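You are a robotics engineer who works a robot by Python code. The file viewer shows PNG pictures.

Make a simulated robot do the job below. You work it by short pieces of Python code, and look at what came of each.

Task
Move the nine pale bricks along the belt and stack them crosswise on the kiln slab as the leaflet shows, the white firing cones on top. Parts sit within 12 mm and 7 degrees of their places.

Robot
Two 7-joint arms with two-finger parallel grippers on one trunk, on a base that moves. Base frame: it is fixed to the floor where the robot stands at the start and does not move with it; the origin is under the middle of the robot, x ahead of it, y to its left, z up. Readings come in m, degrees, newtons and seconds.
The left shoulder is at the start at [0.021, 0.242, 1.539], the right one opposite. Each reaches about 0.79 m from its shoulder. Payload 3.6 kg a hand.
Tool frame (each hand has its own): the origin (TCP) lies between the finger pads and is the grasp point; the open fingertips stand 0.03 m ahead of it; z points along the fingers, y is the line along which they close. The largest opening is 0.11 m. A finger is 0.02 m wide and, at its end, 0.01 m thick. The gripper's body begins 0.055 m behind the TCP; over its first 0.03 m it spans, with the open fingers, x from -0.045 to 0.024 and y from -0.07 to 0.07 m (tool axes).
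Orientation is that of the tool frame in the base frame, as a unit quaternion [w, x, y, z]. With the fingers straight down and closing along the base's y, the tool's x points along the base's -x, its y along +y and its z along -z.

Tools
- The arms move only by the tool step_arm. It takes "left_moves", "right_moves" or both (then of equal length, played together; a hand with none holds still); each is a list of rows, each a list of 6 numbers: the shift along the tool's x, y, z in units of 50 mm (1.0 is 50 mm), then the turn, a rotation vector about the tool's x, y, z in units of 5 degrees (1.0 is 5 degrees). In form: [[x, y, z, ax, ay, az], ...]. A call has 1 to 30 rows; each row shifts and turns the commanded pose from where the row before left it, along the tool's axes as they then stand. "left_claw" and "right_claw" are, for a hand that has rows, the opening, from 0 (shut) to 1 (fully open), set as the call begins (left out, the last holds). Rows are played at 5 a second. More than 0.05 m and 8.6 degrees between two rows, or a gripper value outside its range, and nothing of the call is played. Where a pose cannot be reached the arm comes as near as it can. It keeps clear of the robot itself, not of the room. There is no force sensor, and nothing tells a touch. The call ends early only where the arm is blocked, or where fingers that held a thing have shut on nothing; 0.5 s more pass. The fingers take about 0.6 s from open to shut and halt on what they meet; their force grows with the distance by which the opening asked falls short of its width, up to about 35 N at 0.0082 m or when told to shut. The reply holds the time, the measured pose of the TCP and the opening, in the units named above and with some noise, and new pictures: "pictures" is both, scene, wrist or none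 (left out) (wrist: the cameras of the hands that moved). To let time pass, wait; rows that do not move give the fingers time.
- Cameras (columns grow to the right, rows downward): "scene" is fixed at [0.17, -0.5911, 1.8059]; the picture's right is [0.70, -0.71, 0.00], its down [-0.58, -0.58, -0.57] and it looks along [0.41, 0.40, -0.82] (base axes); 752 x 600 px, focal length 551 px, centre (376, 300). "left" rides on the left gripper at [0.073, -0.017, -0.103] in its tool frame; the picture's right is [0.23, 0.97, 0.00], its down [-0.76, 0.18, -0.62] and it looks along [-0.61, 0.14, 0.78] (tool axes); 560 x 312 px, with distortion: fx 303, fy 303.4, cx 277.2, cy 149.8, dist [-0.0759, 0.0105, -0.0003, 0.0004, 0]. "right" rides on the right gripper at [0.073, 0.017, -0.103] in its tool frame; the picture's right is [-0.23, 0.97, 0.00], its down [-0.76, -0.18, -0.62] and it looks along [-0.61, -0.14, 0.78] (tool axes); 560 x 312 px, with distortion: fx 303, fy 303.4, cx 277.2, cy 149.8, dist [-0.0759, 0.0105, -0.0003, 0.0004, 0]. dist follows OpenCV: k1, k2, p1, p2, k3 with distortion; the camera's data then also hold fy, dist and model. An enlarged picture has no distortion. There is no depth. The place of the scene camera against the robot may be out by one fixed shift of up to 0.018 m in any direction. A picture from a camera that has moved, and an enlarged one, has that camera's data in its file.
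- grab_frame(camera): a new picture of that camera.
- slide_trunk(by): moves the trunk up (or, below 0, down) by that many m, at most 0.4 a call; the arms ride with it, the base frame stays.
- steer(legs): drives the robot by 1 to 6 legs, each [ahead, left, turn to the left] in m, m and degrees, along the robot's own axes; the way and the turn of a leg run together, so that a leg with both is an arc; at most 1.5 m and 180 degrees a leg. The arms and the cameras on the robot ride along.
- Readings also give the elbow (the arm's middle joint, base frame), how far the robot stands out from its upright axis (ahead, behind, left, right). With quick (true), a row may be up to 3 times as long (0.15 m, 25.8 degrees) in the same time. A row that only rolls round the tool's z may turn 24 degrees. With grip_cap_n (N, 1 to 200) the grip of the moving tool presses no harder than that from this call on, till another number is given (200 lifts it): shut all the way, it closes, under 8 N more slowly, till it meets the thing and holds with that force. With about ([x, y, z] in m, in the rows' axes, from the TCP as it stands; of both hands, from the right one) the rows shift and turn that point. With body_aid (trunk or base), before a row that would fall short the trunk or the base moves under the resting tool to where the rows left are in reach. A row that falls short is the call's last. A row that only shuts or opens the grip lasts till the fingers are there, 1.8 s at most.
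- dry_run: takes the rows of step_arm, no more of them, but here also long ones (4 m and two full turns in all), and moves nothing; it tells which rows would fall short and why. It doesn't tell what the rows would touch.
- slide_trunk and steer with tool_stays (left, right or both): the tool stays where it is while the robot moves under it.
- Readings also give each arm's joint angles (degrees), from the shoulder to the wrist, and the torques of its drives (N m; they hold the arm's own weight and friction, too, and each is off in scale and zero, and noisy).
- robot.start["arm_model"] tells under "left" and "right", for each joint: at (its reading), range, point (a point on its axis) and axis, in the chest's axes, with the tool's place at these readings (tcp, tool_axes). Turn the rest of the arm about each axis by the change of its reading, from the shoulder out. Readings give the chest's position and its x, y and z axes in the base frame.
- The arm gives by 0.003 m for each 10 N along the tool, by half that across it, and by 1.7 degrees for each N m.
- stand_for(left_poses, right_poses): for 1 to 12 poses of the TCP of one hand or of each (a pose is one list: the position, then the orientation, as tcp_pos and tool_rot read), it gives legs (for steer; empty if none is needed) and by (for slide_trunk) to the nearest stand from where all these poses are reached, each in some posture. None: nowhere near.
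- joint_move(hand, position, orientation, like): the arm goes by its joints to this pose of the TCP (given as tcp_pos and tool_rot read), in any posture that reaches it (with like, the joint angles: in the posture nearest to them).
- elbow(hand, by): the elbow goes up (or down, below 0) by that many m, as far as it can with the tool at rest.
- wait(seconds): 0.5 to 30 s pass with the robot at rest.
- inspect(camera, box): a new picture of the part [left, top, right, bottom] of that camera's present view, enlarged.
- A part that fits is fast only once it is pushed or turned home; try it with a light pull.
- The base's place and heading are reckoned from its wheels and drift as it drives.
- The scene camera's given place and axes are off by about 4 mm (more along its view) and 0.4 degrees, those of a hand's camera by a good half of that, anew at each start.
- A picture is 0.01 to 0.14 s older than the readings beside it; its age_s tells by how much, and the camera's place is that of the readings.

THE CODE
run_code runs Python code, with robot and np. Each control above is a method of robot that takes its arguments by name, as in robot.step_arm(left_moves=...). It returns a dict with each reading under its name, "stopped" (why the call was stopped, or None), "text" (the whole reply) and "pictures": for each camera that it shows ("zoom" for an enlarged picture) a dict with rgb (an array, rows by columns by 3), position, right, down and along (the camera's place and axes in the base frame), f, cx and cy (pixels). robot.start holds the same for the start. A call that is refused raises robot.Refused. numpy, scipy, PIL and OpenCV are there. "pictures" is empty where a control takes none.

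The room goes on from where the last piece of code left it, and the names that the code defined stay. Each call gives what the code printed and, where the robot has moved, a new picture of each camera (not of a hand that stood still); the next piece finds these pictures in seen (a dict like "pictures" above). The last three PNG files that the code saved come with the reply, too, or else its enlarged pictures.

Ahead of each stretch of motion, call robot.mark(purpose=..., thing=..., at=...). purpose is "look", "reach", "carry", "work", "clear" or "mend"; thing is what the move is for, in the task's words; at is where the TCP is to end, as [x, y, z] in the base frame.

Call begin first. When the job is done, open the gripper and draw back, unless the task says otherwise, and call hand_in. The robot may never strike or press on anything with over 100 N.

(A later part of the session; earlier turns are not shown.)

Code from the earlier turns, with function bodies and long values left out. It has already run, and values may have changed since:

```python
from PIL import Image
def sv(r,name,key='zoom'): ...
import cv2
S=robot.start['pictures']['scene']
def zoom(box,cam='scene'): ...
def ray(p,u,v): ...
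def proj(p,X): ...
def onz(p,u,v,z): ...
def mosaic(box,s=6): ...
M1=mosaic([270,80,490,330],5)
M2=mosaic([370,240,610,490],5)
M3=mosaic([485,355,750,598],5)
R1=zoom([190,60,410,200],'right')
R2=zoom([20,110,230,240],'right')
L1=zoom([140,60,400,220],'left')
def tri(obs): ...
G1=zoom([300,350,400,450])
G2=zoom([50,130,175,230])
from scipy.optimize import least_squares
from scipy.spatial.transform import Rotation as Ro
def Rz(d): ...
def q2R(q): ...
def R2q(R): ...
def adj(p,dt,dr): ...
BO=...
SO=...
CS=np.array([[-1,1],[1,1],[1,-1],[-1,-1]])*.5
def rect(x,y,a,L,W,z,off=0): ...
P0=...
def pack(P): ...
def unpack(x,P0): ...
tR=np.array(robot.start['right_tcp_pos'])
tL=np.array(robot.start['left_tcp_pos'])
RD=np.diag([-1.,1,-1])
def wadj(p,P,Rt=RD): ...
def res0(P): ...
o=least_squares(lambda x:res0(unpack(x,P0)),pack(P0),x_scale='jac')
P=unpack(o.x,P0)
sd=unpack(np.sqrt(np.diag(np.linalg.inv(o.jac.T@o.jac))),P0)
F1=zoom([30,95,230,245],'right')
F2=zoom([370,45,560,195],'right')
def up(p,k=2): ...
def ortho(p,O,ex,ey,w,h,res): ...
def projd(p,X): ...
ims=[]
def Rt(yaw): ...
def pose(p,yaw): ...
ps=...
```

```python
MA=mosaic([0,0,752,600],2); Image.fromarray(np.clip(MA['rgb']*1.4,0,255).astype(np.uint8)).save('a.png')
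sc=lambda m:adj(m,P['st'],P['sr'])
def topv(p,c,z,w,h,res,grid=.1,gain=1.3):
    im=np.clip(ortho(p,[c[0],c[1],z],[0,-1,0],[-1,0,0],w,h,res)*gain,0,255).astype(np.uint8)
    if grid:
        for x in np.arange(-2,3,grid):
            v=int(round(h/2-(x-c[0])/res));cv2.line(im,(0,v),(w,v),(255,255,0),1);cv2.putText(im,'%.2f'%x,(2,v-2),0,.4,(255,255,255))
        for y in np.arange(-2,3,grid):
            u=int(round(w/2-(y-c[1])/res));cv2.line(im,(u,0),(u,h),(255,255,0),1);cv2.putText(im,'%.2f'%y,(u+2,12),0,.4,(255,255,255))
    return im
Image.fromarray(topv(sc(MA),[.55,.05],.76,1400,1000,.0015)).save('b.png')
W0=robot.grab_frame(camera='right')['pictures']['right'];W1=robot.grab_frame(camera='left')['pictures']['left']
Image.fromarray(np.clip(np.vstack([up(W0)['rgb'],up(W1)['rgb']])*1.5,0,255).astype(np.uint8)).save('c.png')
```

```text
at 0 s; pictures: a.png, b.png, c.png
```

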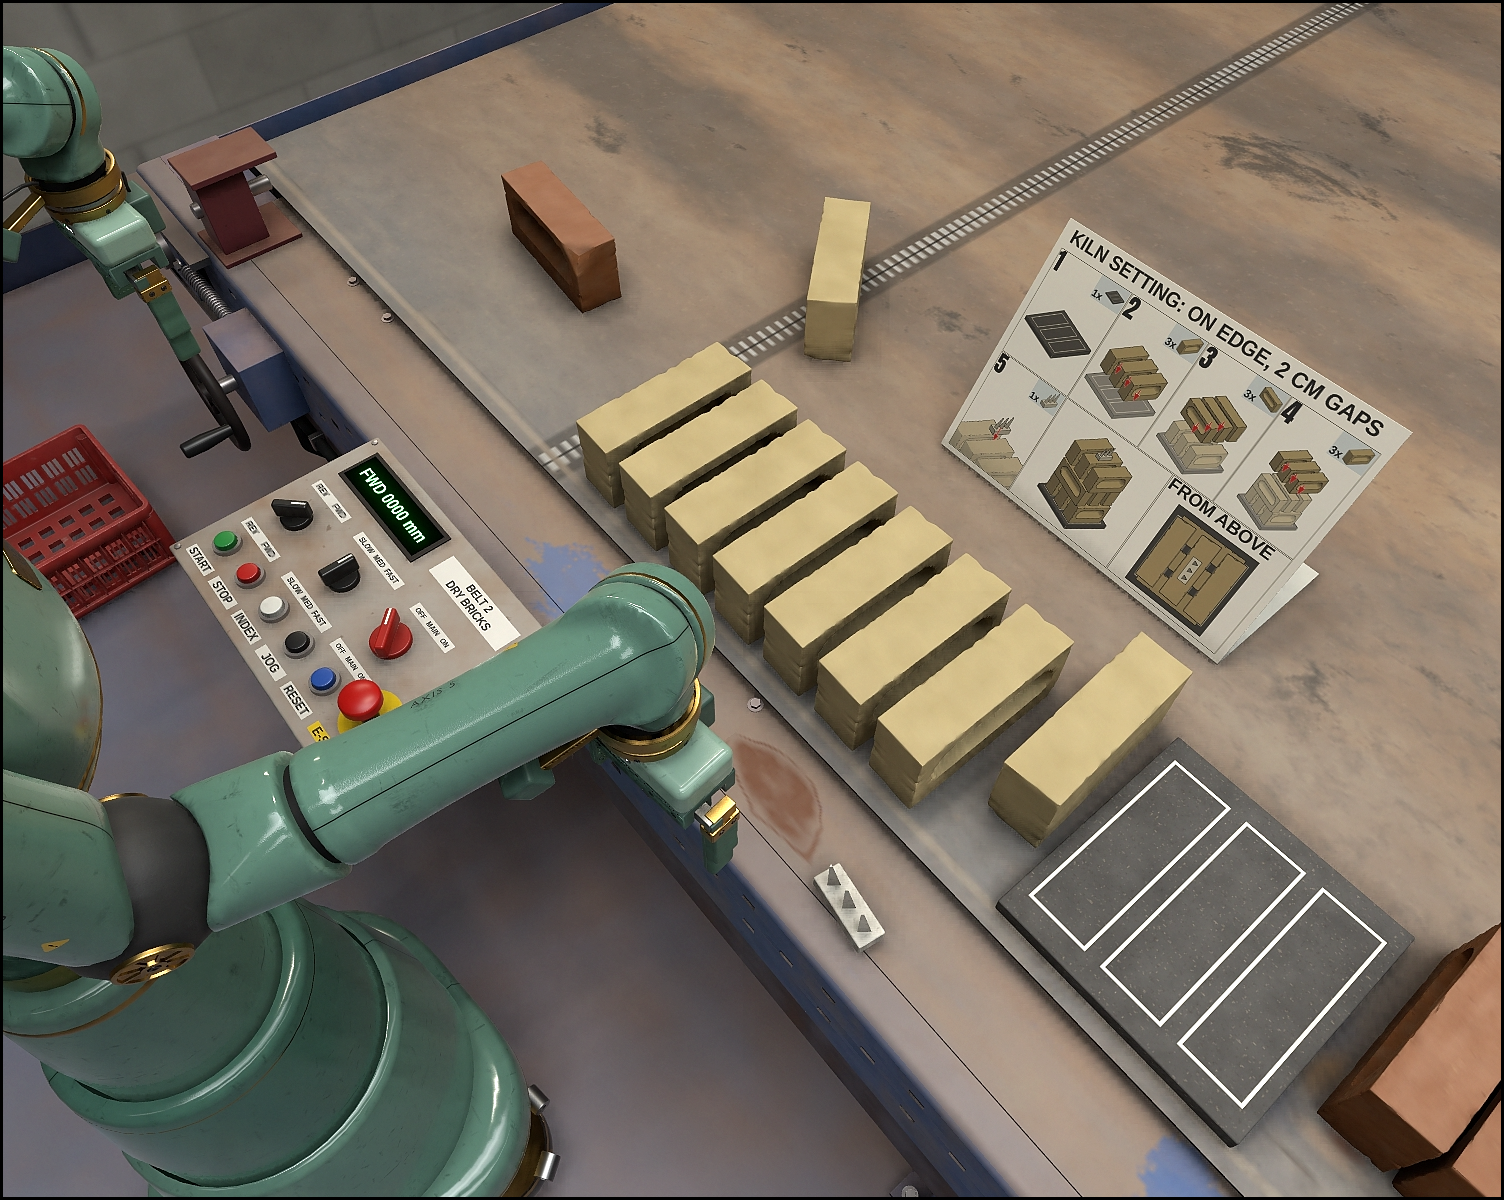

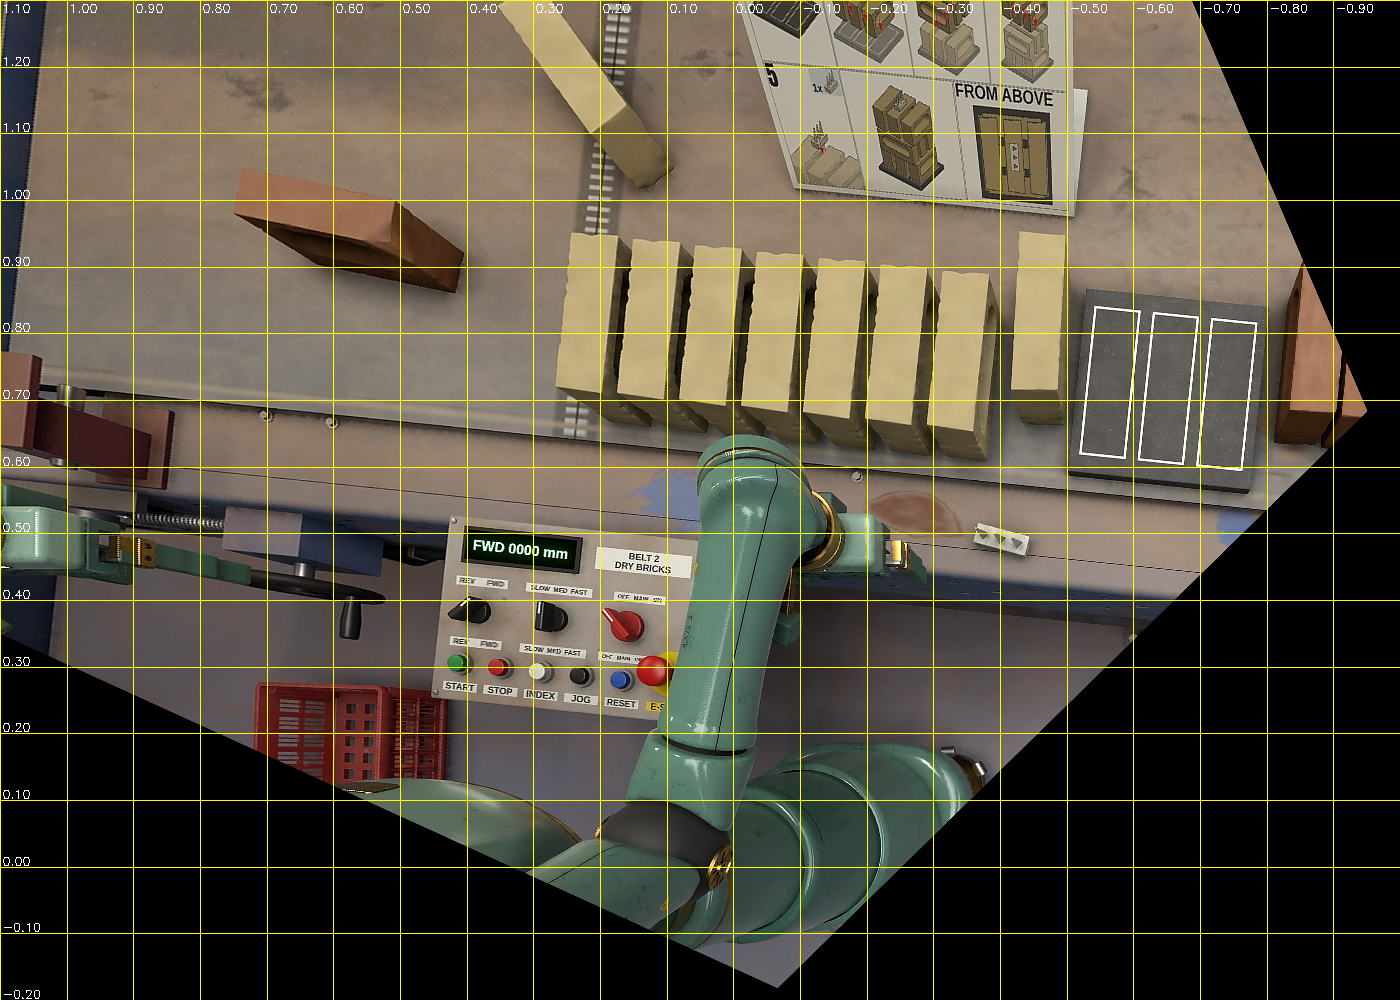

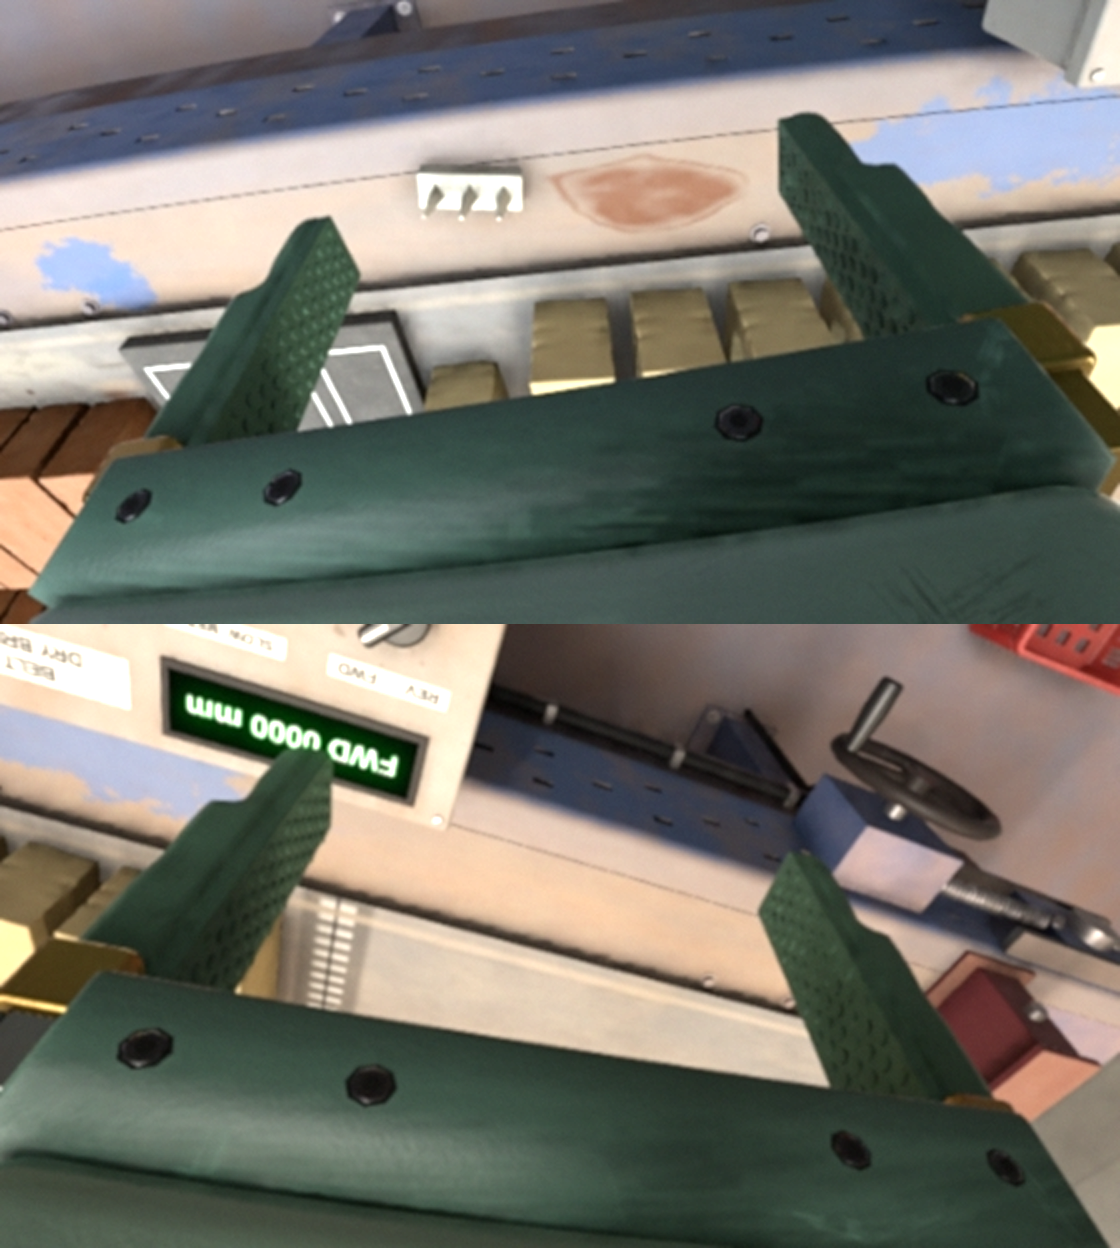

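```python
def und(p,u,v):
    K=np.array([[p['f'],0,p['cx']],[0,p['fy'],p['cy']],[0,0,1]])
    return tuple(cv2.undistortPoints(np.array([[[u,v]]],float),K,np.array(p['dist'],float),P=K)[0,0])
print('panel bolt',tri([(sc(MA),375,441),(L1,182,76)]))
zp=tri([(sc(MA),375,441),(L1,182,76)])[0][2]
print('right bolt',onz(W0,*und(W0,1097/2,75/2),zp),'corner',onz(W0,*und(W0,1078/2,88/2),zp),onz(W0,*und(W0,1100/2,0),zp))
for z in (.7,.75,.78,.8,.82): print('near-left',z,onz(sc(MA),169,545,z),'estop',onz(sc(MA),360,700,z+.04))
for z in (.7,.72,.75): print('box low',z,onz(W0,*und(W0,983/2,32/2),z))
print('leg bolts',onz(W0,*und(W0,404/2,8/2),.01),onz(W0,*und(W0,338/2,17/2),.01),onz(sc(MA),908,1192,.01))
print('left leg',onz(W1,*und(W1,714/2,(716-624)/2),.01))
print('edge',[onz(W0,*und(W0,u/2,v/2),.757) for u,v in((0,175),(500,105),(980,52))],[onz(sc(MA),u,v,.757) for u,v in((760,900),(1020,1190))])
for z in (.55,.6,.65):print('low edge',z,onz(W0,*und(W0,250,22),z),onz(W0,*und(W0,250,11),z),onz(sc(MA),800,1030,z))
for p in ([-.9,-.5,1.],[-1.2,-.5,1.],[0,-1.3,1],[0,-1.6,1],[.9,-.3,.87],[1.0,-.3,.87],[1.05,-.3,.87],[1.1,-.3,.87],[1.15,-.3,.87]):
    print(p,robot.stand_for(right_poses=[pose(p,0)])['text'].replace('\n',' '))
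def Rt(yaw,tilt=0): return Rz(yaw)@Ro.from_euler('y',-tilt,degrees=True).as_matrix()@RD
def pose(p,yaw,tilt=0): return [float(v) for v in p]+R2q(Rt(yaw,tilt))
for t in (15,25,35,45):
    print(t,robot.stand_for(right_poses=[pose([1.105,.168,.867],36,t)])['text'].replace('\n',' '),'|',robot.stand_for(left_poses=[pose([1.105,.168,.867],36,t)])['text'].replace('\n',' '))
```

```text
panel bolt (array([0.4885, 0.3245, 0.8613]), array([[ 1.6,  0.4,  0.9],
       [-1.6, -0.4, -0.9]]))
right bolt [ 0.4483 -0.0228  0.8613] corner [ 0.454  -0.0319  0.8613] [ 0.4068 -0.0327  0.8613]
near-left 0.7 [0.2613 0.5172 0.7   ] estop [0.2961 0.134  0.74  ]
near-left 0.75 [0.2571 0.4666 0.75  ] estop [0.29   0.0997 0.79  ]
near-left 0.78 [0.2545 0.4363 0.78  ] estop [0.2864 0.0792 0.82  ]
near-left 0.8 [0.2528 0.4161 0.8   ] estop [0.284  0.0655 0.84  ]
near-left 0.82 [0.2511 0.3958 0.82  ] estop [0.2815 0.0518 0.86  ]
box low 0.7 [0.4752 0.0078 0.7   ]
box low 0.72 [ 0.4674 -0.0047  0.72  ]
box low 0.75 [ 0.4556 -0.0233  0.75  ]
leg bolts [ 0.4742 -0.6165  0.01  ] [ 0.4589 -0.7409  0.01  ] [ 0.4716 -0.6064  0.01  ]
left leg [0.622  0.7694 0.01  ]
edge [array([ 0.3872, -0.7803,  0.757 ]), array([ 0.433 , -0.3661,  0.757 ]), array([ 0.4669, -0.0275,  0.757 ])] [array([ 0.4365, -0.3366,  0.757 ]), array([ 0.4106, -0.6631,  0.757 ])]
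low edge 0.55 [ 0.4432 -0.3848  0.55  ] [ 0.4227 -0.3789  0.55  ] [ 0.4175 -0.4174  0.55  ]
low edge 0.6 [ 0.4308 -0.3774  0.6   ] [ 0.412 -0.372  0.6  ] [ 0.4075 -0.4242  0.6   ]
low edge 0.65 [ 0.4184 -0.37    0.65  ] [ 0.4012 -0.3651  0.65  ] [ 0.3974 -0.4309  0.65  ]
[-0.9, -0.5, 1.0] legs: [[-0.525, -0.15, 0.0]] by: -0.1
[-1.2, -0.5, 1.0] legs: [[-0.825, -0.225, 0.0]] by: -0.1
[0, -1.3, 1] legs: [[0.0, -0.6, 0.0]] by: -0.2
[0, -1.6, 1] legs: [[0.0, -0.9, 0.0]] by: -0.2
[0.9, -0.3, 0.87] legs: [[0.225, -0.225, 0.0], [0.0, 0.0, 30.0]] by: -0.4
[1.0, -0.3, 0.87] legs: [[0.225, -0.3, 0.0], [0.0, 0.0, 60.0]] by: -0.5
[1.05, -0.3, 0.87] legs: [[0.225, -0.3, 0.0], [0.0, 0.0, 60.0]] by: -0.5
[1.1, -0.3, 0.87] legs: None by: None
[1.15, -0.3, 0.87] legs: None by: None
15 legs: None by: None | legs: None by: None
25 legs: [[0.3, 0.525, 0.0], [0.0, 0.0, 30.0]] by: -0.5 | legs: None by: None
35 legs: [[0.3, 0.525, 0.0], [0.0, 0.0, 30.0]] by: -0.5 | legs: None by: None
45 legs: [[0.3, 0.525, 0.0], [0.0, 0.0, 30.0]] by: -0.5 | legs: [[0.225, -0.225, 0.0], [0.0, 0.0, -30.0]] by: -0.5
at 0 s; pictures: scene
```

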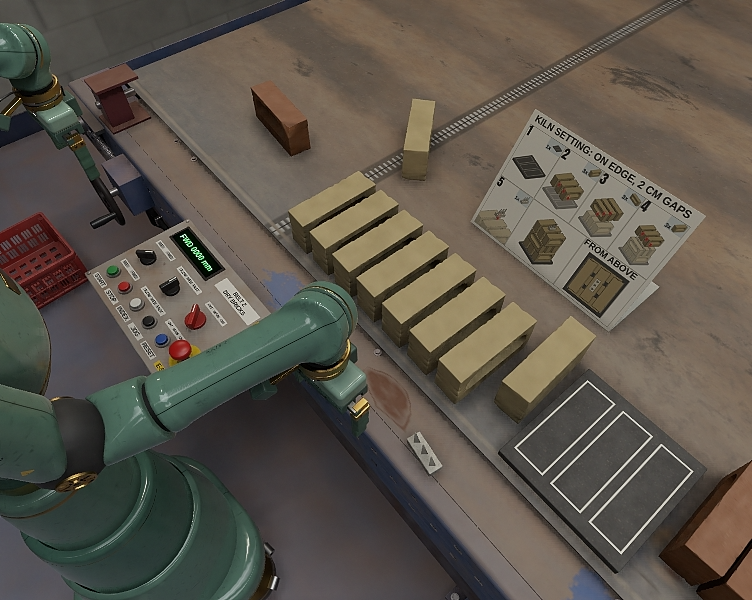

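```python
r=robot.dry_run(left_moves=[[-1,0,0,0,0,0]]*3);print({k:v for k,v in r.items() if k!='pictures'})
r=robot.dry_run(left_moves=[[-8,0,4,0,0,0]]);print(r['text'])
AM=robot.start['arm_model']
def rod(a,t):
    K=np.array([[0,-a[2],a[1]],[a[2],0,-a[0]],[-a[1],a[0],0]]);return np.eye(3)+np.sin(t)*K+(1-np.cos(t))*K@K
AMn={h:dict(at=np.array(m['at']),rng=np.array(m['range']),pt=np.array(m['point']),ax=np.array(m['axis'])/np.linalg.norm(m['axis'],axis=1)[:,None],tcp=np.array(m['tcp']),R=Ro.from_matrix(np.array(m['tool_axes']).T).as_matrix()) for h,m in AM.items()}
def fk(h,q):
    m=AMn[h];R=np.eye(3);t=np.zeros(3);ps=[];ax=[]
    for i in range(7):
        ps.append(R@m['pt'][i]+t);ax.append(R@m['ax'][i])
        Ri=rod(m['ax'][i],np.radians(q[i]-m['at'][i]));t=t+R@(m['pt'][i]-Ri@m['pt'][i]);R=R@Ri
    return R@m['tcp']+t,R@m['R'],np.array(ps),np.array(ax)
for h in('left','right'):
    p,R,ps,ax=fk(h,np.zeros(7));print(h,p,R,ps,ax,sep='\n')
for e in (2,10,15,20,30,144):
    p,R,ps,ax=fk('left',[0,0,0,e,0,0,0]);print(e,np.linalg.norm(ps[5]-ps[1]))
```

```text
{'stopped': None, 'text': 'every row is in reach', 'every row is in reach': ''}
left hand would fall short: row 1 (row 1: the arm is stretched; short by 0.261 m and 0.0 degrees; no clear posture reaches the last pose from here; it does with the base 0.2 m ahead and 0.0 to the left and the trunk moved by -0.3; with body_aid the robot looks for a place from which the rows are in reach)
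left
[ 0.0197  0.2416 -0.7897]
[[-1.      0.      0.0002]
 [ 0.      1.     -0.    ]
 [-0.0002 -0.     -1.    ]]
[[ 0.0196  0.1735  0.0003]
 [ 0.0196  0.2415  0.0003]
 [ 0.0196  0.2415 -0.0934]
 [ 0.0488  0.2415 -0.3117]
 [ 0.0196  0.2416 -0.4039]
 [ 0.0197  0.2415 -0.5997]
 [ 0.0197  0.2416 -0.6547]]
[[ 0.     -1.     -0.0001]
 [ 1.      0.      0.0003]
 [-0.0003  0.      1.    ]
 [ 0.     -1.     -0.    ]
 [-0.0002 -0.      1.    ]
 [-0.0001 -0.8659  0.5002]
 [-0.0002  0.      1.    ]]
right
[ 0.0198 -0.2418 -0.7899]
[[-1.     -0.      0.0002]
 [-0.      1.      0.0001]
 [-0.0002  0.0001 -1.    ]]
[[ 0.0196 -0.1738  0.0002]
 [ 0.0196 -0.2419  0.0002]
 [ 0.0196 -0.2418 -0.0933]
 [ 0.0488 -0.2419 -0.3118]
 [ 0.0196 -0.2418 -0.404 ]
 [ 0.0197 -0.2418 -0.5999]
 [ 0.0197 -0.2418 -0.6549]]
[[ 0.     -1.     -0.0001]
 [-1.     -0.     -0.0003]
 [ 0.0003  0.     -1.    ]
 [ 0.     -1.     -0.0001]
 [ 0.0002  0.0001 -1.    ]
 [ 0.0002 -0.8659 -0.5002]
 [ 0.0002  0.0001 -1.    ]]
2 0.6009544875369957
10 0.6028324485869684
15 0.6025170952251314
20 0.6010566257683481
30 0.5947136970253623
144 0.2419828804875304
at 0 s; pictures: scene
```

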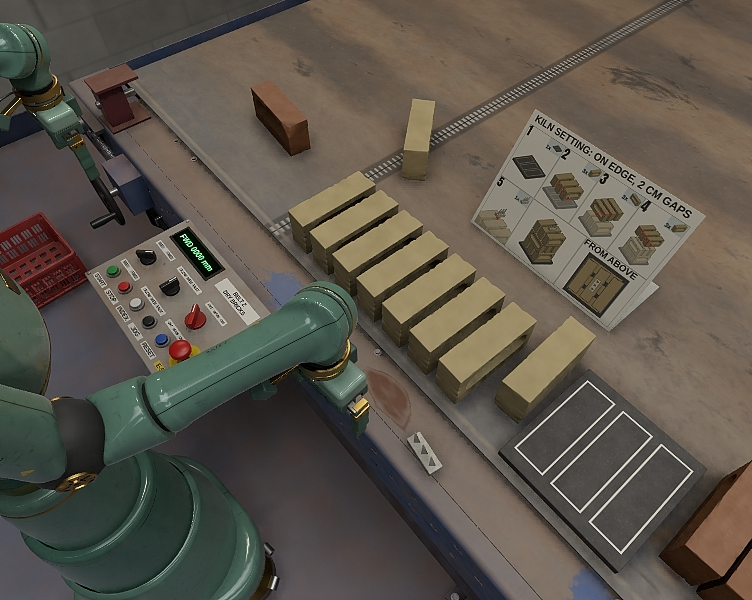

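```python
c=sc(MA)
for u,v in [(10,548),(45,585),(80,630),(101,690),(103,740),(92,785),(312,960),(305,1020),(270,1075),(390,985),(385,1060),(360,1130),(468,1060),(462,1120),(525,1100),(558,1165),(45,1075),(20,1035),(125,1165)]:
    d=ray(c,u,v);p=c['position'];s=-(p[:2]@d[:2])/(d[:2]@d[:2]);X=p+s*d;print((u,v),X,round(np.hypot(*X[:2]),3))
def ik(h,p,R,q0,sw=None,it=60):
    q=np.array(q0,float)
    for k in range(it):
        pc,Rc,ps,ax=fk(h,q)
        e=np.r_[p-pc,Ro.from_matrix(R@Rc.T).as_rotvec()*.3]
        if np.linalg.norm(e)<1e-5:break
        J=np.vstack([np.cross(ax,pc-ps).T,ax.T*.3])
        dq=J.T@np.linalg.solve(J@J.T+1e-5*np.eye(6),e);q+=np.degrees(dq)*min(1,.3/np.abs(dq).max())
    return q,np.linalg.norm(e)
def aik(h,p,R,sw,br):
    # analytic: sw = swivel, 0 elbow down, + outward
    s=1 if h=='left' else -1
    Sh=np.array([.0196,.2416*s,0]);w=p-R[:,2]*.19-Sh;D=np.linalg.norm(w)
    a=np.hypot(.0292,.312);b=np.hypot(.0292,.288)
    cc=(D*D-a*a-b*b)/(2*a*b)
    if abs(cc)>1:return None
    q4=np.arccos(cc)+np.arctan2(.0292,.312)+np.arctan2(.0292,.288)
    e0=np.array([.0292,0,-.312]);R4=rod([0,-1,0],q4);w0=e0+R4@[-.0292,0,-.288]
    def fr(w,e):
        w=w/np.linalg.norm(w);e=e-w*(e@w);e/=np.linalg.norm(e);return np.c_[w,e,np.cross(w,e)]
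    n=w/D;dn=fr(w,np.array([0,0,-1.]))[:,1];ed=rod(n,np.radians(sw)*s)@dn
    R3=fr(w,ed)@fr(w0,e0).T
    y,x,z=Ro.from_matrix(R3).as_euler('YXZ')
    sols=[(-y,x*s,z),(-(y+np.pi),(np.pi-x)*s,z+np.pi)]
    Rw=(R3@R4).T@R@RD.T
    c6=(Rw[2,2]-.25)/.75
    if c6<-1:return None
    q6=br*np.arccos(min(1,c6));R6=rod([0,-.866,.5*s],q6)
    q5=np.arctan2(Rw[1,2],Rw[0,2])-np.arctan2(R6[1,2],R6[0,2])
    R7=(rod([0,0,1],q5)@R6).T@Rw;q7=np.arctan2(R7[1,0],R7[0,0])
    best=None
    for so in sols:
        q=(np.degrees([*so,q4,q5,q6,q7])+180)%360-180;rg=AMn[h]['rng']
        m=np.minimum(q-rg[:,0],rg[:,1]-q).min()
        if best is None or m>best[1]:best=(q,m,Sh+R3@e0)
    return best
def feas(st,p,yaw,tilt=0,h='left',br=-1,sws=range(-30,181,15)):
    B=Rz(st[2]);o=np.array([st[0],st[1],st[3]]);out=[]
    for sw in sws:
        r=aik(h,B.T@(np.array(p)-o),B.T@Rt(yaw,tilt),sw,br)
        if r and r[1]>3: out.append((sw,np.round(r[0]),r[1],B@r[2]+o))
    return out
for x in feas([0,0,0,1.539],tL,0,sws=[50,60,70]):print(x)
def show(st,L,**k):
    print('stand',st)
    for n,p,y,t in L:
        f=feas(st,p,y,t,**k)
        if not f: print(' ',n,'NONE');continue
        b=min(f,key=lambda x:abs(x[0]-75));print(' ',n,[x[0] for x in f],b[0],b[1],b[3])
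far=[('B9',[1.099,.163,.862],36,t) for t in(30,35,40,45)]+[('B9up',[1.05,.13,1.0],36,40)]
for hd in(-45,-60,-75): show([.257,-.202,hd,1.10],far)
main=[('B9pl0',[.711,-.565,.885],-186,40),('B9pl1',[.702,-.65,.885],-186,40),('B9pl2',[.693,-.735,.885],-186,40),('B8',[.761,-.471,.867],-183,0),('B7',[.71,-.363,.867],-6,0),('B5',[.726,-.198,.867],-6,0),('B5up',[.726,-.198,1.12],-6,0),('B3',[.743,-.03,.867],-6,0),('B1',[.76,.133,.867],-6,0),
('s2',[.693,-.735,.887],-6,0),('s0',[.711,-.565,.887],-6,0),('L2far',[.787,-.659,.984],-96,0),('L2near',[.617,-.641,.984],-96,0),('L3',[.693,-.735,1.12],-6,0),('L30',[.711,-.565,1.13],-6,0),('cone',[.488,-.403,.79],-105,0),('conetop',[.70,-.65,1.16],-6,0)]
show([.2,-.38,-55,1.25],main)
show([.2,-.33,-70,1.25],main)
```

```text
(10, 548) [0.1458 0.0056 1.2699] 0.146
(45, 585) [0.1464 0.0055 1.2317] 0.146
(80, 630) [0.1438 0.006  1.1829] 0.144
(101, 690) [0.128  0.0087 1.1208] 0.128
(103, 740) [0.106  0.0111 1.0728] 0.107
(92, 785) [0.0792 0.0118 1.0367] 0.08
(312, 960) [0.093  0.0118 0.5717] 0.094
(305, 1020) [0.0428 0.009  0.4684] 0.044
(270, 1075) [-0.0201 -0.0065  0.4506] 0.021
(390, 985) [0.1321 0.0081 0.3828] 0.132
(385, 1060) [0.0635 0.0112 0.1882] 0.065
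(360, 1130) [-0.0209 -0.0068  0.0963] 0.022
(468, 1060) [ 0.1393  0.0069 -0.0511] 0.139
(462, 1120) [ 0.0684  0.0115 -0.2869] 0.069
(525, 1100) [ 0.1644  0.0011 -0.4486] 0.164
(558, 1165) [ 0.1277  0.0088 -1.1166] 0.128
(45, 1075) [-0.0923 -0.0446  0.8387] 0.103
(20, 1035) [-0.0773 -0.0345  0.8944] 0.085
(125, 1165) [-0.1248 -0.0712  0.6631] 0.144
(50, array([   5.,   40.,  -12.,  101.,   80., -118.,   56.]), np.float64(42.983226113262845), array([0.0708, 0.4368, 1.2992]))
(60, array([   8.,   47.,  -21.,  101.,   82., -110.,   58.]), np.float64(42.983226113262845), array([0.0783, 0.4626, 1.3247]))
(70, array([  13.,   54.,  -31.,  101.,   84., -102.,   59.]), np.float64(42.983226113262845), array([0.0895, 0.4838, 1.3529]))
stand [0.257, -0.202, -45, 1.1]
  B9 NONE
  B9 [-30, -15, 0, 15, 30, 45, 60, 75, 90, 105, 120, 135] 75 [ 53.  71. -42.  32.  69. -71.  65.] [0.7231 0.0807 1.0431]
  B9 [-30, -15, 0, 15, 30, 45, 60, 75, 90, 105, 120] 75 [ 40.  72. -30.  41.  61. -70.  72.] [0.7118 0.0984 1.0319]
  B9 [-30, -15, 0, 15, 30, 45, 60, 75, 90, 105, 120] 75 [ 30.  72. -21.  47.  54. -68.  77.] [0.7031 0.1093 1.0221]
  B9up [-30, -15, 0, 15, 30, 45, 60, 75, 90, 105, 120, 135, 150, 165, 180] 75 [  9.  86.   6.  71.  77. -99.  90.] [0.6843 0.1527 1.0851]
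stand [0.257, -0.202, -60, 1.1]
  B9 [-30, -15, 0, 15, 30, 45, 60, 75, 90, 105, 120, 135, 150, 165] 75 [-34.  76.  47.  37.  76. -75.  59.] [0.7359 0.068  1.0447]
  B9 [-30, -15, 0, 15, 30, 45, 60, 75, 90, 105, 120, 135, 150, 165] 75 [-41.  72.  54.  46.  69. -73.  65.] [0.7222 0.0842 1.0342]
  B9 [-30, -15, 0, 15, 30, 45, 60, 75, 90, 105, 120, 135, 150, 165, 180] 75 [ 136.  111. -124.   52.   62.  -71.   70.] [0.7113 0.0947 1.0249]
  B9 [-30, -15, 0, 15, 30, 45, 60, 75, 90, 105, 120, 135, 150, 165, 180] 75 [ 135.  113. -124.   57.   55.  -69.   75.] [0.7021 0.1019 1.016 ]
  B9up [-30, -15, 0, 15, 30, 45, 60, 75, 90, 105, 120, 135, 150, 165, 180] 75 [102. 115. -85.  78.  78. -98.  87.] [0.6806 0.1384 1.0812]
stand [0.257, -0.202, -75, 1.1]
  B9 [-30, -15, 0, 15, 30, 45, 60, 75, 90, 105, 120, 135, 150] 75 [113. 118. -98.  30.  79. -71.  48.] [0.7463 0.0223 1.0489]
  B9 [-30, -15, 0, 15, 30, 45, 60, 75, 90, 105, 120, 135, 150, 165] 75 [114. 123. -99.  41.  72. -68.  55.] [0.7276 0.0424 1.0369]
  B9 [-30, -15, 0, 15, 30, 45, 60, 75, 90, 105, 120, 135, 150, 165] 75 [ 114.  127. -100.   49.   65.  -66.   60.] [0.7137 0.0542 1.0269]
  B9 [-30, -15, 0, 15, 30, 45, 60, 75, 90, 105, 120, 135, 150, 165, 180] 75 [ 116.  130. -101.   54.   57.  -63.   65.] [0.7025 0.062  1.0177]
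  B9up [-30, -15, 0, 15, 30, 45, 60, 75, 90, 105, 120, 135, 150, 165] 75 [ 97. 136. -79.  77.  79. -92.  78.] [0.6719 0.0999 1.082 ]
stand [0.2, -0.38, -55, 1.25]
  B9pl0 [30, 45, 60, 75, 90, 105] 75 [  56.   37.  -63.   47.  142. -123.  -83.] [ 0.6761 -0.3487  1.1136]
  B9pl1 NONE
  B9pl2 NONE
  B8 [-30, -15, 0, 15, 30, 45, 60, 75, 90, 105, 120] 75 [  28.   58.  -41.   93.   93. -101.  -73.] [ 0.6778 -0.1972  1.1004]
  B7 [-30, 30, 45, 60, 75, 90, 105, 135, 150, 165] 75 [ -16.   60.   -1.  115.   89. -105.  104.] [ 0.6209 -0.0897  1.0911]
  B5 [-30, 30, 45, 60, 75, 90, 105, 120, 135, 150, 165, 180] 75 [ -49.   43.   40.  114.   89. -104.   73.] [ 0.5111 -0.0072  1.0914]
  B5up [75, 90, 105, 120, 135] 75 [ 103.  123.  -84.  125.  146. -138.  104.] [0.5556 0.0179 1.2198]
  B3 [-30, -15, 0, 15, 30, 45, 60, 75, 90, 105, 120, 135, 150, 165] 75 [ -55.   34.   59.   95.   93. -102.   39.] [0.4599 0.0127 1.0995]
  B1 [-30, -15, 0, 15, 30, 45, 60, 75, 90, 105, 120, 135] 75 [-55.  43.  69.  55.  96. -95.   3.] [0.5052 0.0118 1.1218]
  s2 [-30, -15, 0, 15, 30, 45, 60, 75, 90, 105, 120, 135] 75 [ 68.  15. -76.  42.  98. -95. 103.] [ 0.6195 -0.4623  1.1403]
  s0 [-30, -15, 0, 15, 30, 45, 60, 75, 90, 105, 120] 75 [  49.   49.  -62.   90.   96. -103.  117.] [ 0.6895 -0.2784  1.1116]
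  L2far [-30, -15, 0, 15, 30, 45, 60, 75, 90, 105, 120, 135] 75 [  73.   34.  -71.   56.  109. -110.   15.] [ 0.6854 -0.388   1.1806]
  L2near [45, 60, 75, 90, 105, 120, 135] 75 [  67.   38.  -72.   97.  112. -117.   53.] [ 0.6898 -0.3613  1.1571]
  L3 [45, 60, 75, 90, 105, 120, 135] 75 [  89.   21.  -73.   55.  126. -129.  128.] [ 0.6531 -0.4542  1.2523]
  L30 [75, 90, 105, 120, 135] 75 [  82.   54.  -67.   98.  140. -137.  144.] [ 0.7206 -0.2886  1.2346]
  cone [-15, 0, 15, 30, 45, 60, 75, 90, 105, 120] 75 [ 17.  55. -73. 128.  59. -94.  51.] [ 0.6445 -0.1734  1.061 ]
  conetop [75, 90, 105, 120, 135] 75 [  90.   38.  -71.   80.  140. -139.  143.] [ 0.6995 -0.3749  1.26  ]
stand [0.2, -0.33, -70, 1.25]
  B9pl0 [45, 60, 75, 90, 105] 75 [  41.   52.  -47.   59.  141. -120.  -79.] [ 0.7049 -0.3292  1.1063]
  B9pl1 [-30, -15, 0, 15, 30, 45, 60, 75, 90] 75 [  60.   34.  -63.   26.  143. -121.  -88.] [ 0.6601 -0.444   1.1267]
  B9pl2 NONE
  B8 [-30, -15, 0, 15, 30, 45, 60, 75, 90, 105, 120, 150, 165] 75 [  -3.   62.   -8.  100.   92. -102.  -69.] [ 0.6972 -0.1916  1.0974]
  B7 [-30, 30, 45, 60, 75, 90, 120, 135, 150, 165, 180] 75 [ -40.   51.   25.  120.   87. -105.  107.] [ 0.6336 -0.0857  1.0893]
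  B5 [-30, 30, 45, 60, 75, 105, 120, 135, 150, 165, 180] 75 [ -57.   27.   52.  119.   88. -105.   73.] [ 0.5104 -0.0076  1.0898]
  B5up [75] 75 [  99.  142.  -79.  130.  148. -138.  105.] [0.5586 0.0199 1.2189]
  B3 [-30, -15, 0, 15, 30, 45, 60, 75, 135, 150, 165] 75 [ -60.   17.   70.   99.   92. -102.   38.] [0.4588 0.0069 1.0977]
  B1 [-15, 0, 15, 30, 45, 60, 75, 135] 75 [-62.  26.  80.  59.  96. -96.   2.] [0.5056 0.0097 1.1191]
  s2 [-30, -15, 0, 15, 30, 45, 60, 75, 90, 105, 120, 135] 75 [ 63.  32. -69.  53.  98. -97. 111.] [ 0.6558 -0.4535  1.1332]
  s0 [-30, -15, 15, 30, 45, 60, 75, 90, 105, 120] 75 [  30.   59.  -41.   97.   96. -104.  122.] [ 0.7131 -0.2773  1.1085]
  L2far [-30, -15, 0, 15, 30, 45, 60, 75, 90, 105, 120] 75 [  66.   51.  -62.   66.  109. -112.   22.] [ 0.7162 -0.3783  1.1743]
  L2near [45, 60, 75, 90, 105, 120, 135] 75 [  60.   52.  -64.  102.  112. -118.   59.] [ 0.7138 -0.3689  1.1545]
  L3 [60, 75, 90, 105, 120] 75 [  87.   39.  -72.   64.  128. -130.  135.] [ 0.6853 -0.4526  1.2469]
  L30 [75, 90, 105, 120, 135] 75 [  76.   70.  -59.  105.  142. -138.  150.] [ 0.7455 -0.2914  1.2321]
  cone [-15, 0, 15, 30, 45, 60, 75, 90, 105, 120] 75 [  1.  58. -58. 130.  56. -94.  59.] [ 0.6755 -0.1984  1.0624]
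  conetop [75, 90, 105, 120, 135] 75 [  89.   54.  -70.   86.  142. -140.  150.] [ 0.7265 -0.3772  1.2567]
at 0 s; pictures: none, as the robot has not moved
```

```python
LOG=[]
def upd(r):
    global ST
    ST={**ST,**{k:v for k,v in r.items() if k!='pictures'}};LOG.append(ST);return r
ST={k:v for k,v in robot.start.items() if k!='pictures'}
robot.mark(purpose='reach',thing='the far pale brick',at=[0.56,-0.22,1.117])
r=upd(robot.steer(legs=[[0.120,-0.160,-50]]));print(r['text'])
print({k:v for k,v in r['pictures']['scene'].items() if k!='rgb'})
```

```text
clock: 3.5
left_tcp_pos: [0.5529, -0.2137, 1.1163]
left_tool_rot: [0.0, 0.419, 0.908, 0.0]
left_width: 0.1103
left_joint angles: [18.5, 58.1, -40.4, 101.7, 85.1, -95.8, 60.0]
left_joint torques: [7.33, 10.55, 6.29, 2.91, -0.03, 0.15, -0.1]
left_elbow: [0.4794, 0.0575, 1.374]
right_tcp_pos: [0.0417, -0.6633, 1.0773]
right_tool_rot: [0.0, 0.419, 0.908, 0.001]
right_width: 0.11
right_joint angles: [6.3, -2.0, 14.0, 97.5, 130.0, 129.3, 119.0]
right_joint torques: [8.62, 0.83, -1.05, 6.79, -0.07, -0.03, 0.21]
right_elbow: [-0.0893, -0.4079, 1.2313]
trunk travel left (down, up): [-0.652, 0.111]
robot x, y, heading: [0.042, -0.1859, -49.5]
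stands out: [0.419, 0.318, 0.574, 0.377]
chest position: [0.0419, -0.1895, 1.5382]
chest axes: [[0.649, -0.7608, -0.0024], [0.7608, 0.649, -0.0008], [0.0022, -0.0014, 1.0]]
{'position': array([ 0.17  , -0.5911,  1.8059]), 'right': array([ 0.702 , -0.7122,  0.    ]), 'down': array([-0.5839, -0.5756, -0.5724]), 'along': array([ 0.4077,  0.4019, -0.8199]), 'f': 550.8, 'cx': 376.0, 'cy': 300.0, 'age_s': 0.054}
at 3 s; pictures: scene, right, left
```

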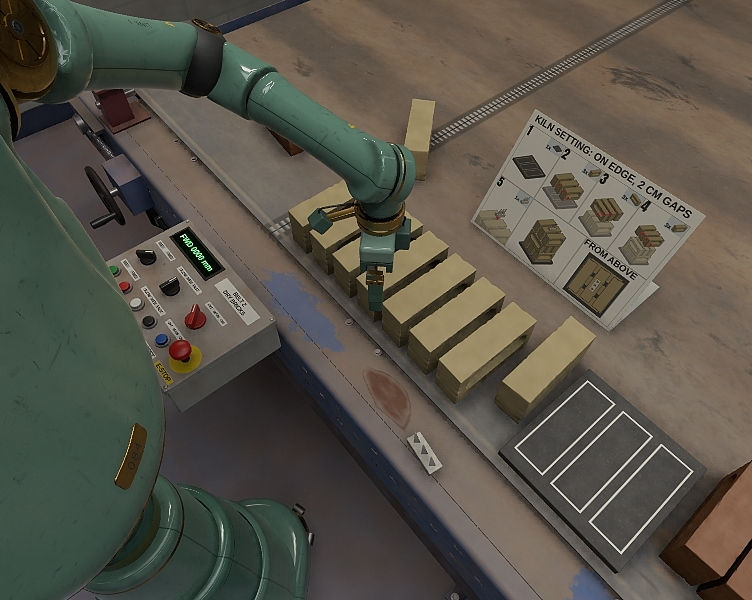

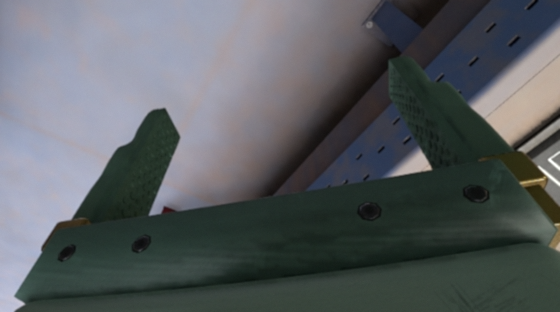

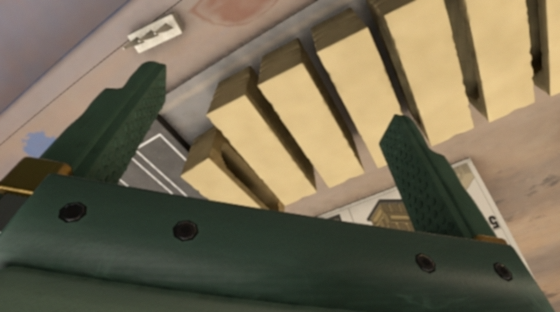

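```python
_r0=res0
def res1(P):
    r=_r0(P);r[123]=(P['slab'][3]-.02)/.001;return r
i=np.where(np.abs(_r0(P)-(P['slab'][3]-.014)/.002)<1e-9)[0];print(i)
def res1(P):
    r=_r0(P);r[i[0]]=(P['slab'][3]-.02)/.001;return r
o=least_squares(lambda x:res1(unpack(x,P0)),pack(P),x_scale='jac');P=unpack(o.x,P0)
for k in P: print(k,P[k])
def boxe(x,y,a,L,W,zt,H):
    T=rect(x,y,a,L,W,zt);B=T-[0,0,H]
    return [(T[k],T[(k+1)%4]) for k in range(4)]+([(B[k],B[(k+1)%4]) for k in range(4)]+[(T[k],B[k]) for k in range(4)] if H else [])
def world(P,bs=range(1,10),H=False):
    L,W,Hh=P['dim'];z0=P['z0'][0];E=[]
    for b in bs:E+=boxe(*P['b%d'%b],L,W,z0+Hh,Hh if H else 0)
    x,y,a,t,l,w,p=P['slab']
    for k in range(3):
        T=rect(x,y,a,l,w,z0+t,p*(1-k));E+=[(T[j],T[(j+1)%4]) for j in range(4)]
    E+=boxe(*P['cone'],0);return E
def over(p,E,col=(0,255,255),gain=1):
    im=np.clip(p['rgb']*float(gain),0,255).astype(np.uint8).copy()
    for A,B in E:
        X=np.linspace(A,B,12);d=(X-p['position']);ok=d@p['along']>.55*np.linalg.norm(d,axis=1)
        if ok.sum()>1: cv2.polylines(im,[np.int32((projd(p,X[ok])-.5)*16)],False,col,1,cv2.LINE_AA,4)
    return im
def wmos(cam='left',s=2.5,rows=260):
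    w0=robot.grab_frame(camera=cam)['pictures'][cam]
    M={k:w0[k] for k in('position','right','down','along')};M['f']=303*s;M['cx']=295*s;M['cy']=156*s
    W,H=int(595*s),int(rows*s);out=np.zeros((H,W,3),np.uint8)
    for l in(0,115,230,340):
        for t in(0,70,140):
            z=zoom([l,t,l+220,t+122],cam);k=M['f']/z['f'];A=np.array([[k,0,M['cx']-k*z['cx']+(k-1)/2],[0,k,M['cy']-k*z['cy']+(k-1)/2]])
            im=cv2.warpAffine(z['rgb'],A,(W,H),flags=cv2.INTER_CUBIC);m=cv2.warpAffine(np.pad(np.full((306,554),255,np.uint8),3),A,(W,H))>250;out[m]=im[m]
    M['rgb']=out;M['tcp']=np.array(ST[cam+'_tcp_pos']);M['R']=q2R(ST[cam+'_tool_rot']);M['w']=ST[cam+'_width'];return M
def save(im,n='a.png'): Image.fromarray(im).save(n)
WA=wmos();save(over(WA,world(P)))
c=sc(S)
print('panel',onz(c,276,318,.86),onz(c,166,391,.86),onz(c,188,218,.86),onz(c,84,273,.86),[onz(c,182,412,z) for z in(.75,.78)])
for u,v in [(15,150),(60,205),(110,270),(145,340),(164,410),(160,470),(130,540)]:
    d=ray(c,u,v);p=c['position']-[.042,-.188,0];s=-(p[:2]@d[:2])/(d[:2]@d[:2]);X=p+s*d;print((u,v),Rz(49.5)@X,round(np.hypot(*X[:2]),3))
print('wheel',Rz(49.5)@(onz(c,310,525,.1)-[.042,-.188,0]))
```

```text
[125]
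st [-0.0016  0.0062 -0.0166]
sr [-0.2357  0.058  -0.234 ]
rt [ 0.0001  0.0006 -0.0007]
rr [-0.1144  0.0191  0.1193]
z0 [0.7701]
dim [0.2099 0.0628 0.0966]
slab [ 0.702  -0.65   -5.8704  0.0202  0.2174  0.0677  0.0854]
bolt [ 0.5875 -0.1839  0.7568]
cone [ 0.4884 -0.4032 74.7542  0.0794  0.0291  0.7704]
tip [ 0.4884 -0.3763  0.8211]
b1 [ 0.7637  0.137  -5.9432]
b2 [ 0.755   0.054  -6.0929]
b3 [ 0.7467 -0.0294 -5.8513]
b4 [ 0.738  -0.1127 -5.9655]
b5 [ 0.7295 -0.1956 -6.0965]
b6 [ 0.7209 -0.279  -6.1404]
b7 [ 0.7125 -0.3619 -5.8757]
b8 [ 0.7647 -0.4703 -2.7624]
b9 [ 1.1077  0.1692 35.9995]
panel [ 0.4583 -0.0237  0.86  ] [ 0.214  -0.0027  0.86  ] [0.4923 0.3302 0.86  ] [0.2463 0.3549 0.86  ] [array([0.2159, 0.0039, 0.75  ]), array([ 0.2146, -0.0131,  0.78  ])]
(15, 150) [0.1223 0.1154 1.5416] 0.168
(60, 205) [0.127  0.117  1.4883] 0.173
(110, 270) [0.1321 0.1187 1.4069] 0.178
(145, 340) [0.1235 0.1159 1.2903] 0.169
(164, 410) [0.0965 0.1043 1.1317] 0.142
(160, 470) [0.0511 0.0726 0.9795] 0.089
(130, 540) [-0.0033 -0.0084  0.8827] 0.009
wheel [0.171  0.1992 0.1   ]
at 3 s; pictures: a.png
```

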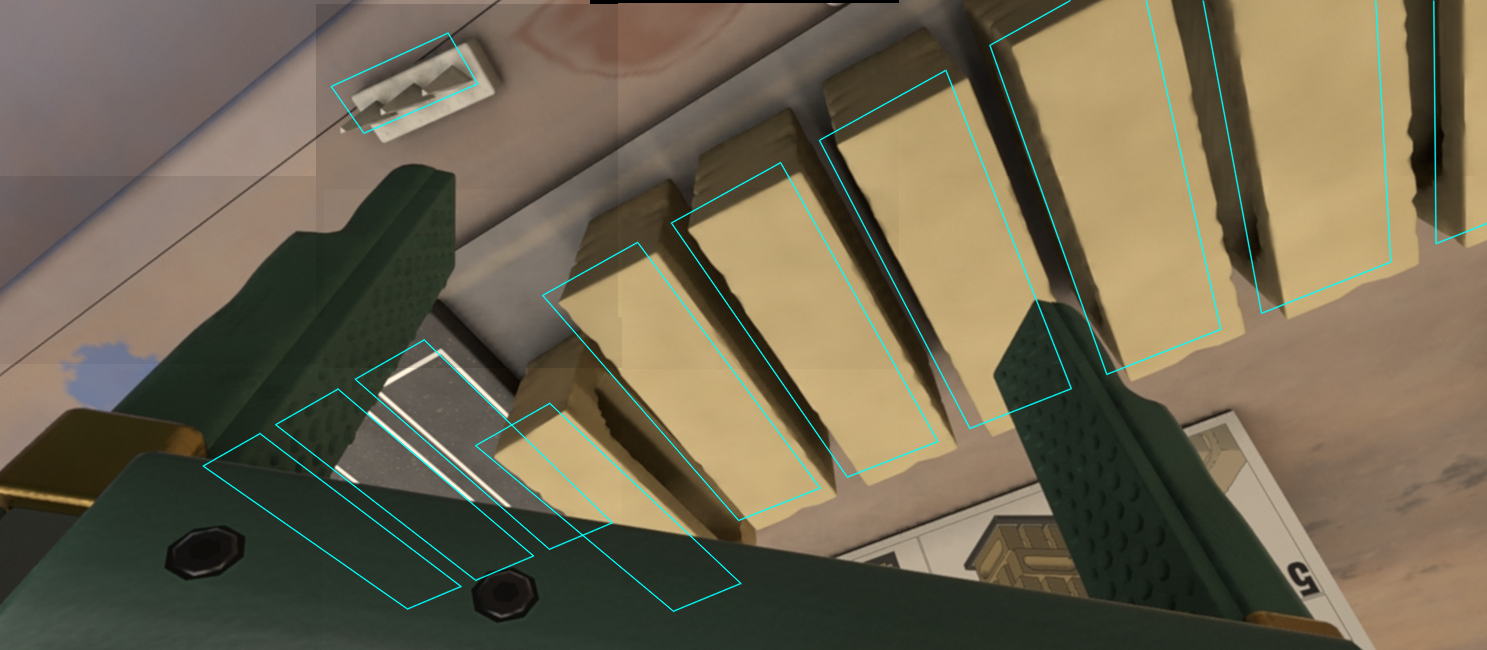

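```python
P0['lt']=[0,0,0];P0['lr']=[0,0,0];P0['d1']=[0,0,0];P0['fw']=[.01,.03,0]
for k in P0: P.setdefault(k,np.array(P0[k],float))
PIV=np.array([.7,-.3,0])
def w2o(X,d): return (np.asarray(X)-PIV)@Rz(d[2]).T+PIV+[d[0],d[1],0]
def wpt(P,n):
    L,W,Hh=P['dim'];z0=P['z0'][0]
    if n[0]=='b': return rect(*P['b%d'%n[1]],L,W,z0+(Hh if n[2]<4 else 0))[n[2]%4]
    if n[0]=='s':
        x,y,a,t,l,w,p=P['slab'];return rect(x,y,a,l,w,z0+t,p*(1-n[1]))[n[2]]
    if n[0]=='c': return rect(*P['cone'])[n[1]]
    return P[n[0]]
def lc(p,P_=None):
    P_=P if P_ is None else P_;return adj(p,p['R']@P_['lt'],p['R']@P_['lr'])
OBS=[(WA,'d1',[(('b',7,3),(560,303)),(('b',7,0),(657,253)),(('b',7,1),(836,495)),(('b',7,2),(755,530)),(('b',6,3),(689,231)),(('b',6,0),(797,171)),(('b',6,1),(957,447)),(('b',6,2),(868,485)),(('b',5,3),(837,147)),(('b',5,0),(966,78)),(('b',5,2),(992,436)),(('b',4,3),(1011,46)),(('b',4,2),(1131,381)),(('b',4,1),(1244,333)),(('b',3,2),(1287,318)),(('b',3,1),(1418,264)),(('b',8,0),(567,411)),(('b',8,3),(493,456)),(('s',0,0),(441,348)),(('c',0),(351,96)),(('c',1),(465,42)),(('c',2),(495,92)),(('c',3),(384,143))])]
def res2(P):
    r=[res1(P),P['lt']/.002,P['lr']/.2,(P['fw']-[.01,.03,0])/.0004]
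    for p,d,ob in OBS:
        X=w2o([wpt(P,n) for n,_ in ob],P[d]);r.append((proj(lc(p,P),X)-[u for _,u in ob]).ravel()/2)
    a,b,e=P['fw'];w=.0551+e
    X=WA['tcp']+np.array([[a,-w,b],[-a,-w,b],[a,w,b],[-a,w,b]])@WA['R'].T
    r.append((proj(lc(WA,P),X)-[(455,174),(455,265),(1038,299),(994,375)]).ravel()/2)
    return np.concatenate(r)
def fit():
    global P
    P={k:P.get(k,np.array(P0[k],float)) for k in P0}
    o=least_squares(lambda x:res2(unpack(x,P0)),pack(P),x_scale='jac');P=unpack(o.x,P0);sd=unpack(np.sqrt(np.diag(np.linalg.inv(o.jac.T@o.jac))),P0)
    for k in P: print(k,P[k],sd[k])
    print(o.cost*2,len(o.fun),np.round(o.fun[162:],1))
fit()
print(WA['R'].T@(WA['position']-WA['tcp']),[WA['R'].T@WA[k] for k in('right','down','along')])
def o2w(X,d): return (np.asarray(X)-PIV-[d[0],d[1],0])@Rz(d[2])+PIV
bw=o2w([.042,-.188,0],P['d1']);print('base',bw)
MB=mosaic([0,80,340,600],2.5);save(np.clip(MB['rgb']*1.6,0,255).astype(np.uint8))
```

```text
st [-0.002   0.0062 -0.0165] [0.0026 0.0016 0.0027]
sr [-0.2459  0.0355 -0.2388] [0.1141 0.1654 0.1018]
rt [ 0.0002  0.0013 -0.0002] [0.0015 0.0013 0.0015]
rr [-0.1358  0.0378  0.0948] [0.1389 0.1621 0.1399]
z0 [0.7683] [0.0028]
dim [0.2104 0.0627 0.097 ] [0.0012 0.0004 0.0009]
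slab [ 0.7033 -0.6503 -5.8757  0.0198  0.218   0.0678  0.0856] [0.0028 0.002  0.1085 0.0009 0.0013 0.0004 0.0005]
bolt [ 0.5894 -0.1823  0.7527] [0.0038 0.0027 0.0068]
cone [ 0.4897 -0.4028 74.9497  0.0794  0.0293  0.7666] [0.0017 0.0011 0.4811 0.0008 0.0007 0.0029]
tip [ 0.4894 -0.3759  0.8183] [0.002  0.0012 0.0037]
b1 [ 0.7648  0.1381 -5.9134] [0.003  0.0026 0.3731]
b2 [ 0.7562  0.0549 -6.065 ] [0.003  0.0023 0.3529]
b3 [ 0.7478 -0.0288 -5.885 ] [0.0029 0.002  0.3167]
b4 [ 0.7389 -0.112  -6.0001] [0.0028 0.0017 0.2353]
b5 [ 0.7308 -0.1952 -5.9536] [0.0028 0.0014 0.2399]
b6 [ 0.722  -0.2787 -5.9766] [0.0027 0.0013 0.2245]
b7 [ 0.7136 -0.3619 -6.0264] [0.0027 0.0012 0.2223]
b8 [ 0.7659 -0.4702 -2.7524] [0.003  0.0014 0.2374]
b9 [ 1.1096  0.1704 36.0131] [0.0051 0.0032 0.3389]
lt [ 0.0004 -0.0026  0.0051] [0.0006 0.0005 0.0009]
lr [ 0.2765  0.0739 -0.0124] [0.138  0.1595 0.1508]
d1 [0.0029 0.0044 0.7139] [0.0017 0.0017 0.2062]
fw [0.0096 0.0298 0.0006] [0.0002 0.0004 0.0003]
91.83233106856336 225 [ 0.2 -1.3  2.6  1.4  0.4 -0.1 -1.  -0.6  1.4  0.1  0.7 -0.8 -0.9  0.8  0.5  0.3 -0.8 -0.1  0.3  0.7 -0.5  0.3  0.5 -0.9 -0.4  0.7  0.4 -0.1 -1.  -0.8 -0.5
  0.4  1.4 -1.  -0.9  0.5  0.2 -0.1 -0.4  0.5  0.3 -0.2  0.7 -0.2 -0.6 -0.2  0.3 -0.4  0.4  0.4  0.   0.1  0.2 -0.6  0.   0.3 -0.6  0.2  0.9 -0.8 -0.3  0.
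 -0.4]
[ 0.0723 -0.0162 -0.1034] [array([0.2283, 0.9735, 0.0005]), array([-0.761 ,  0.1788, -0.6236]), array([-0.6072,  0.1419,  0.7817])]
base [ 0.0405 -0.1842  0.    ]
at 3 s; pictures: a.png
```

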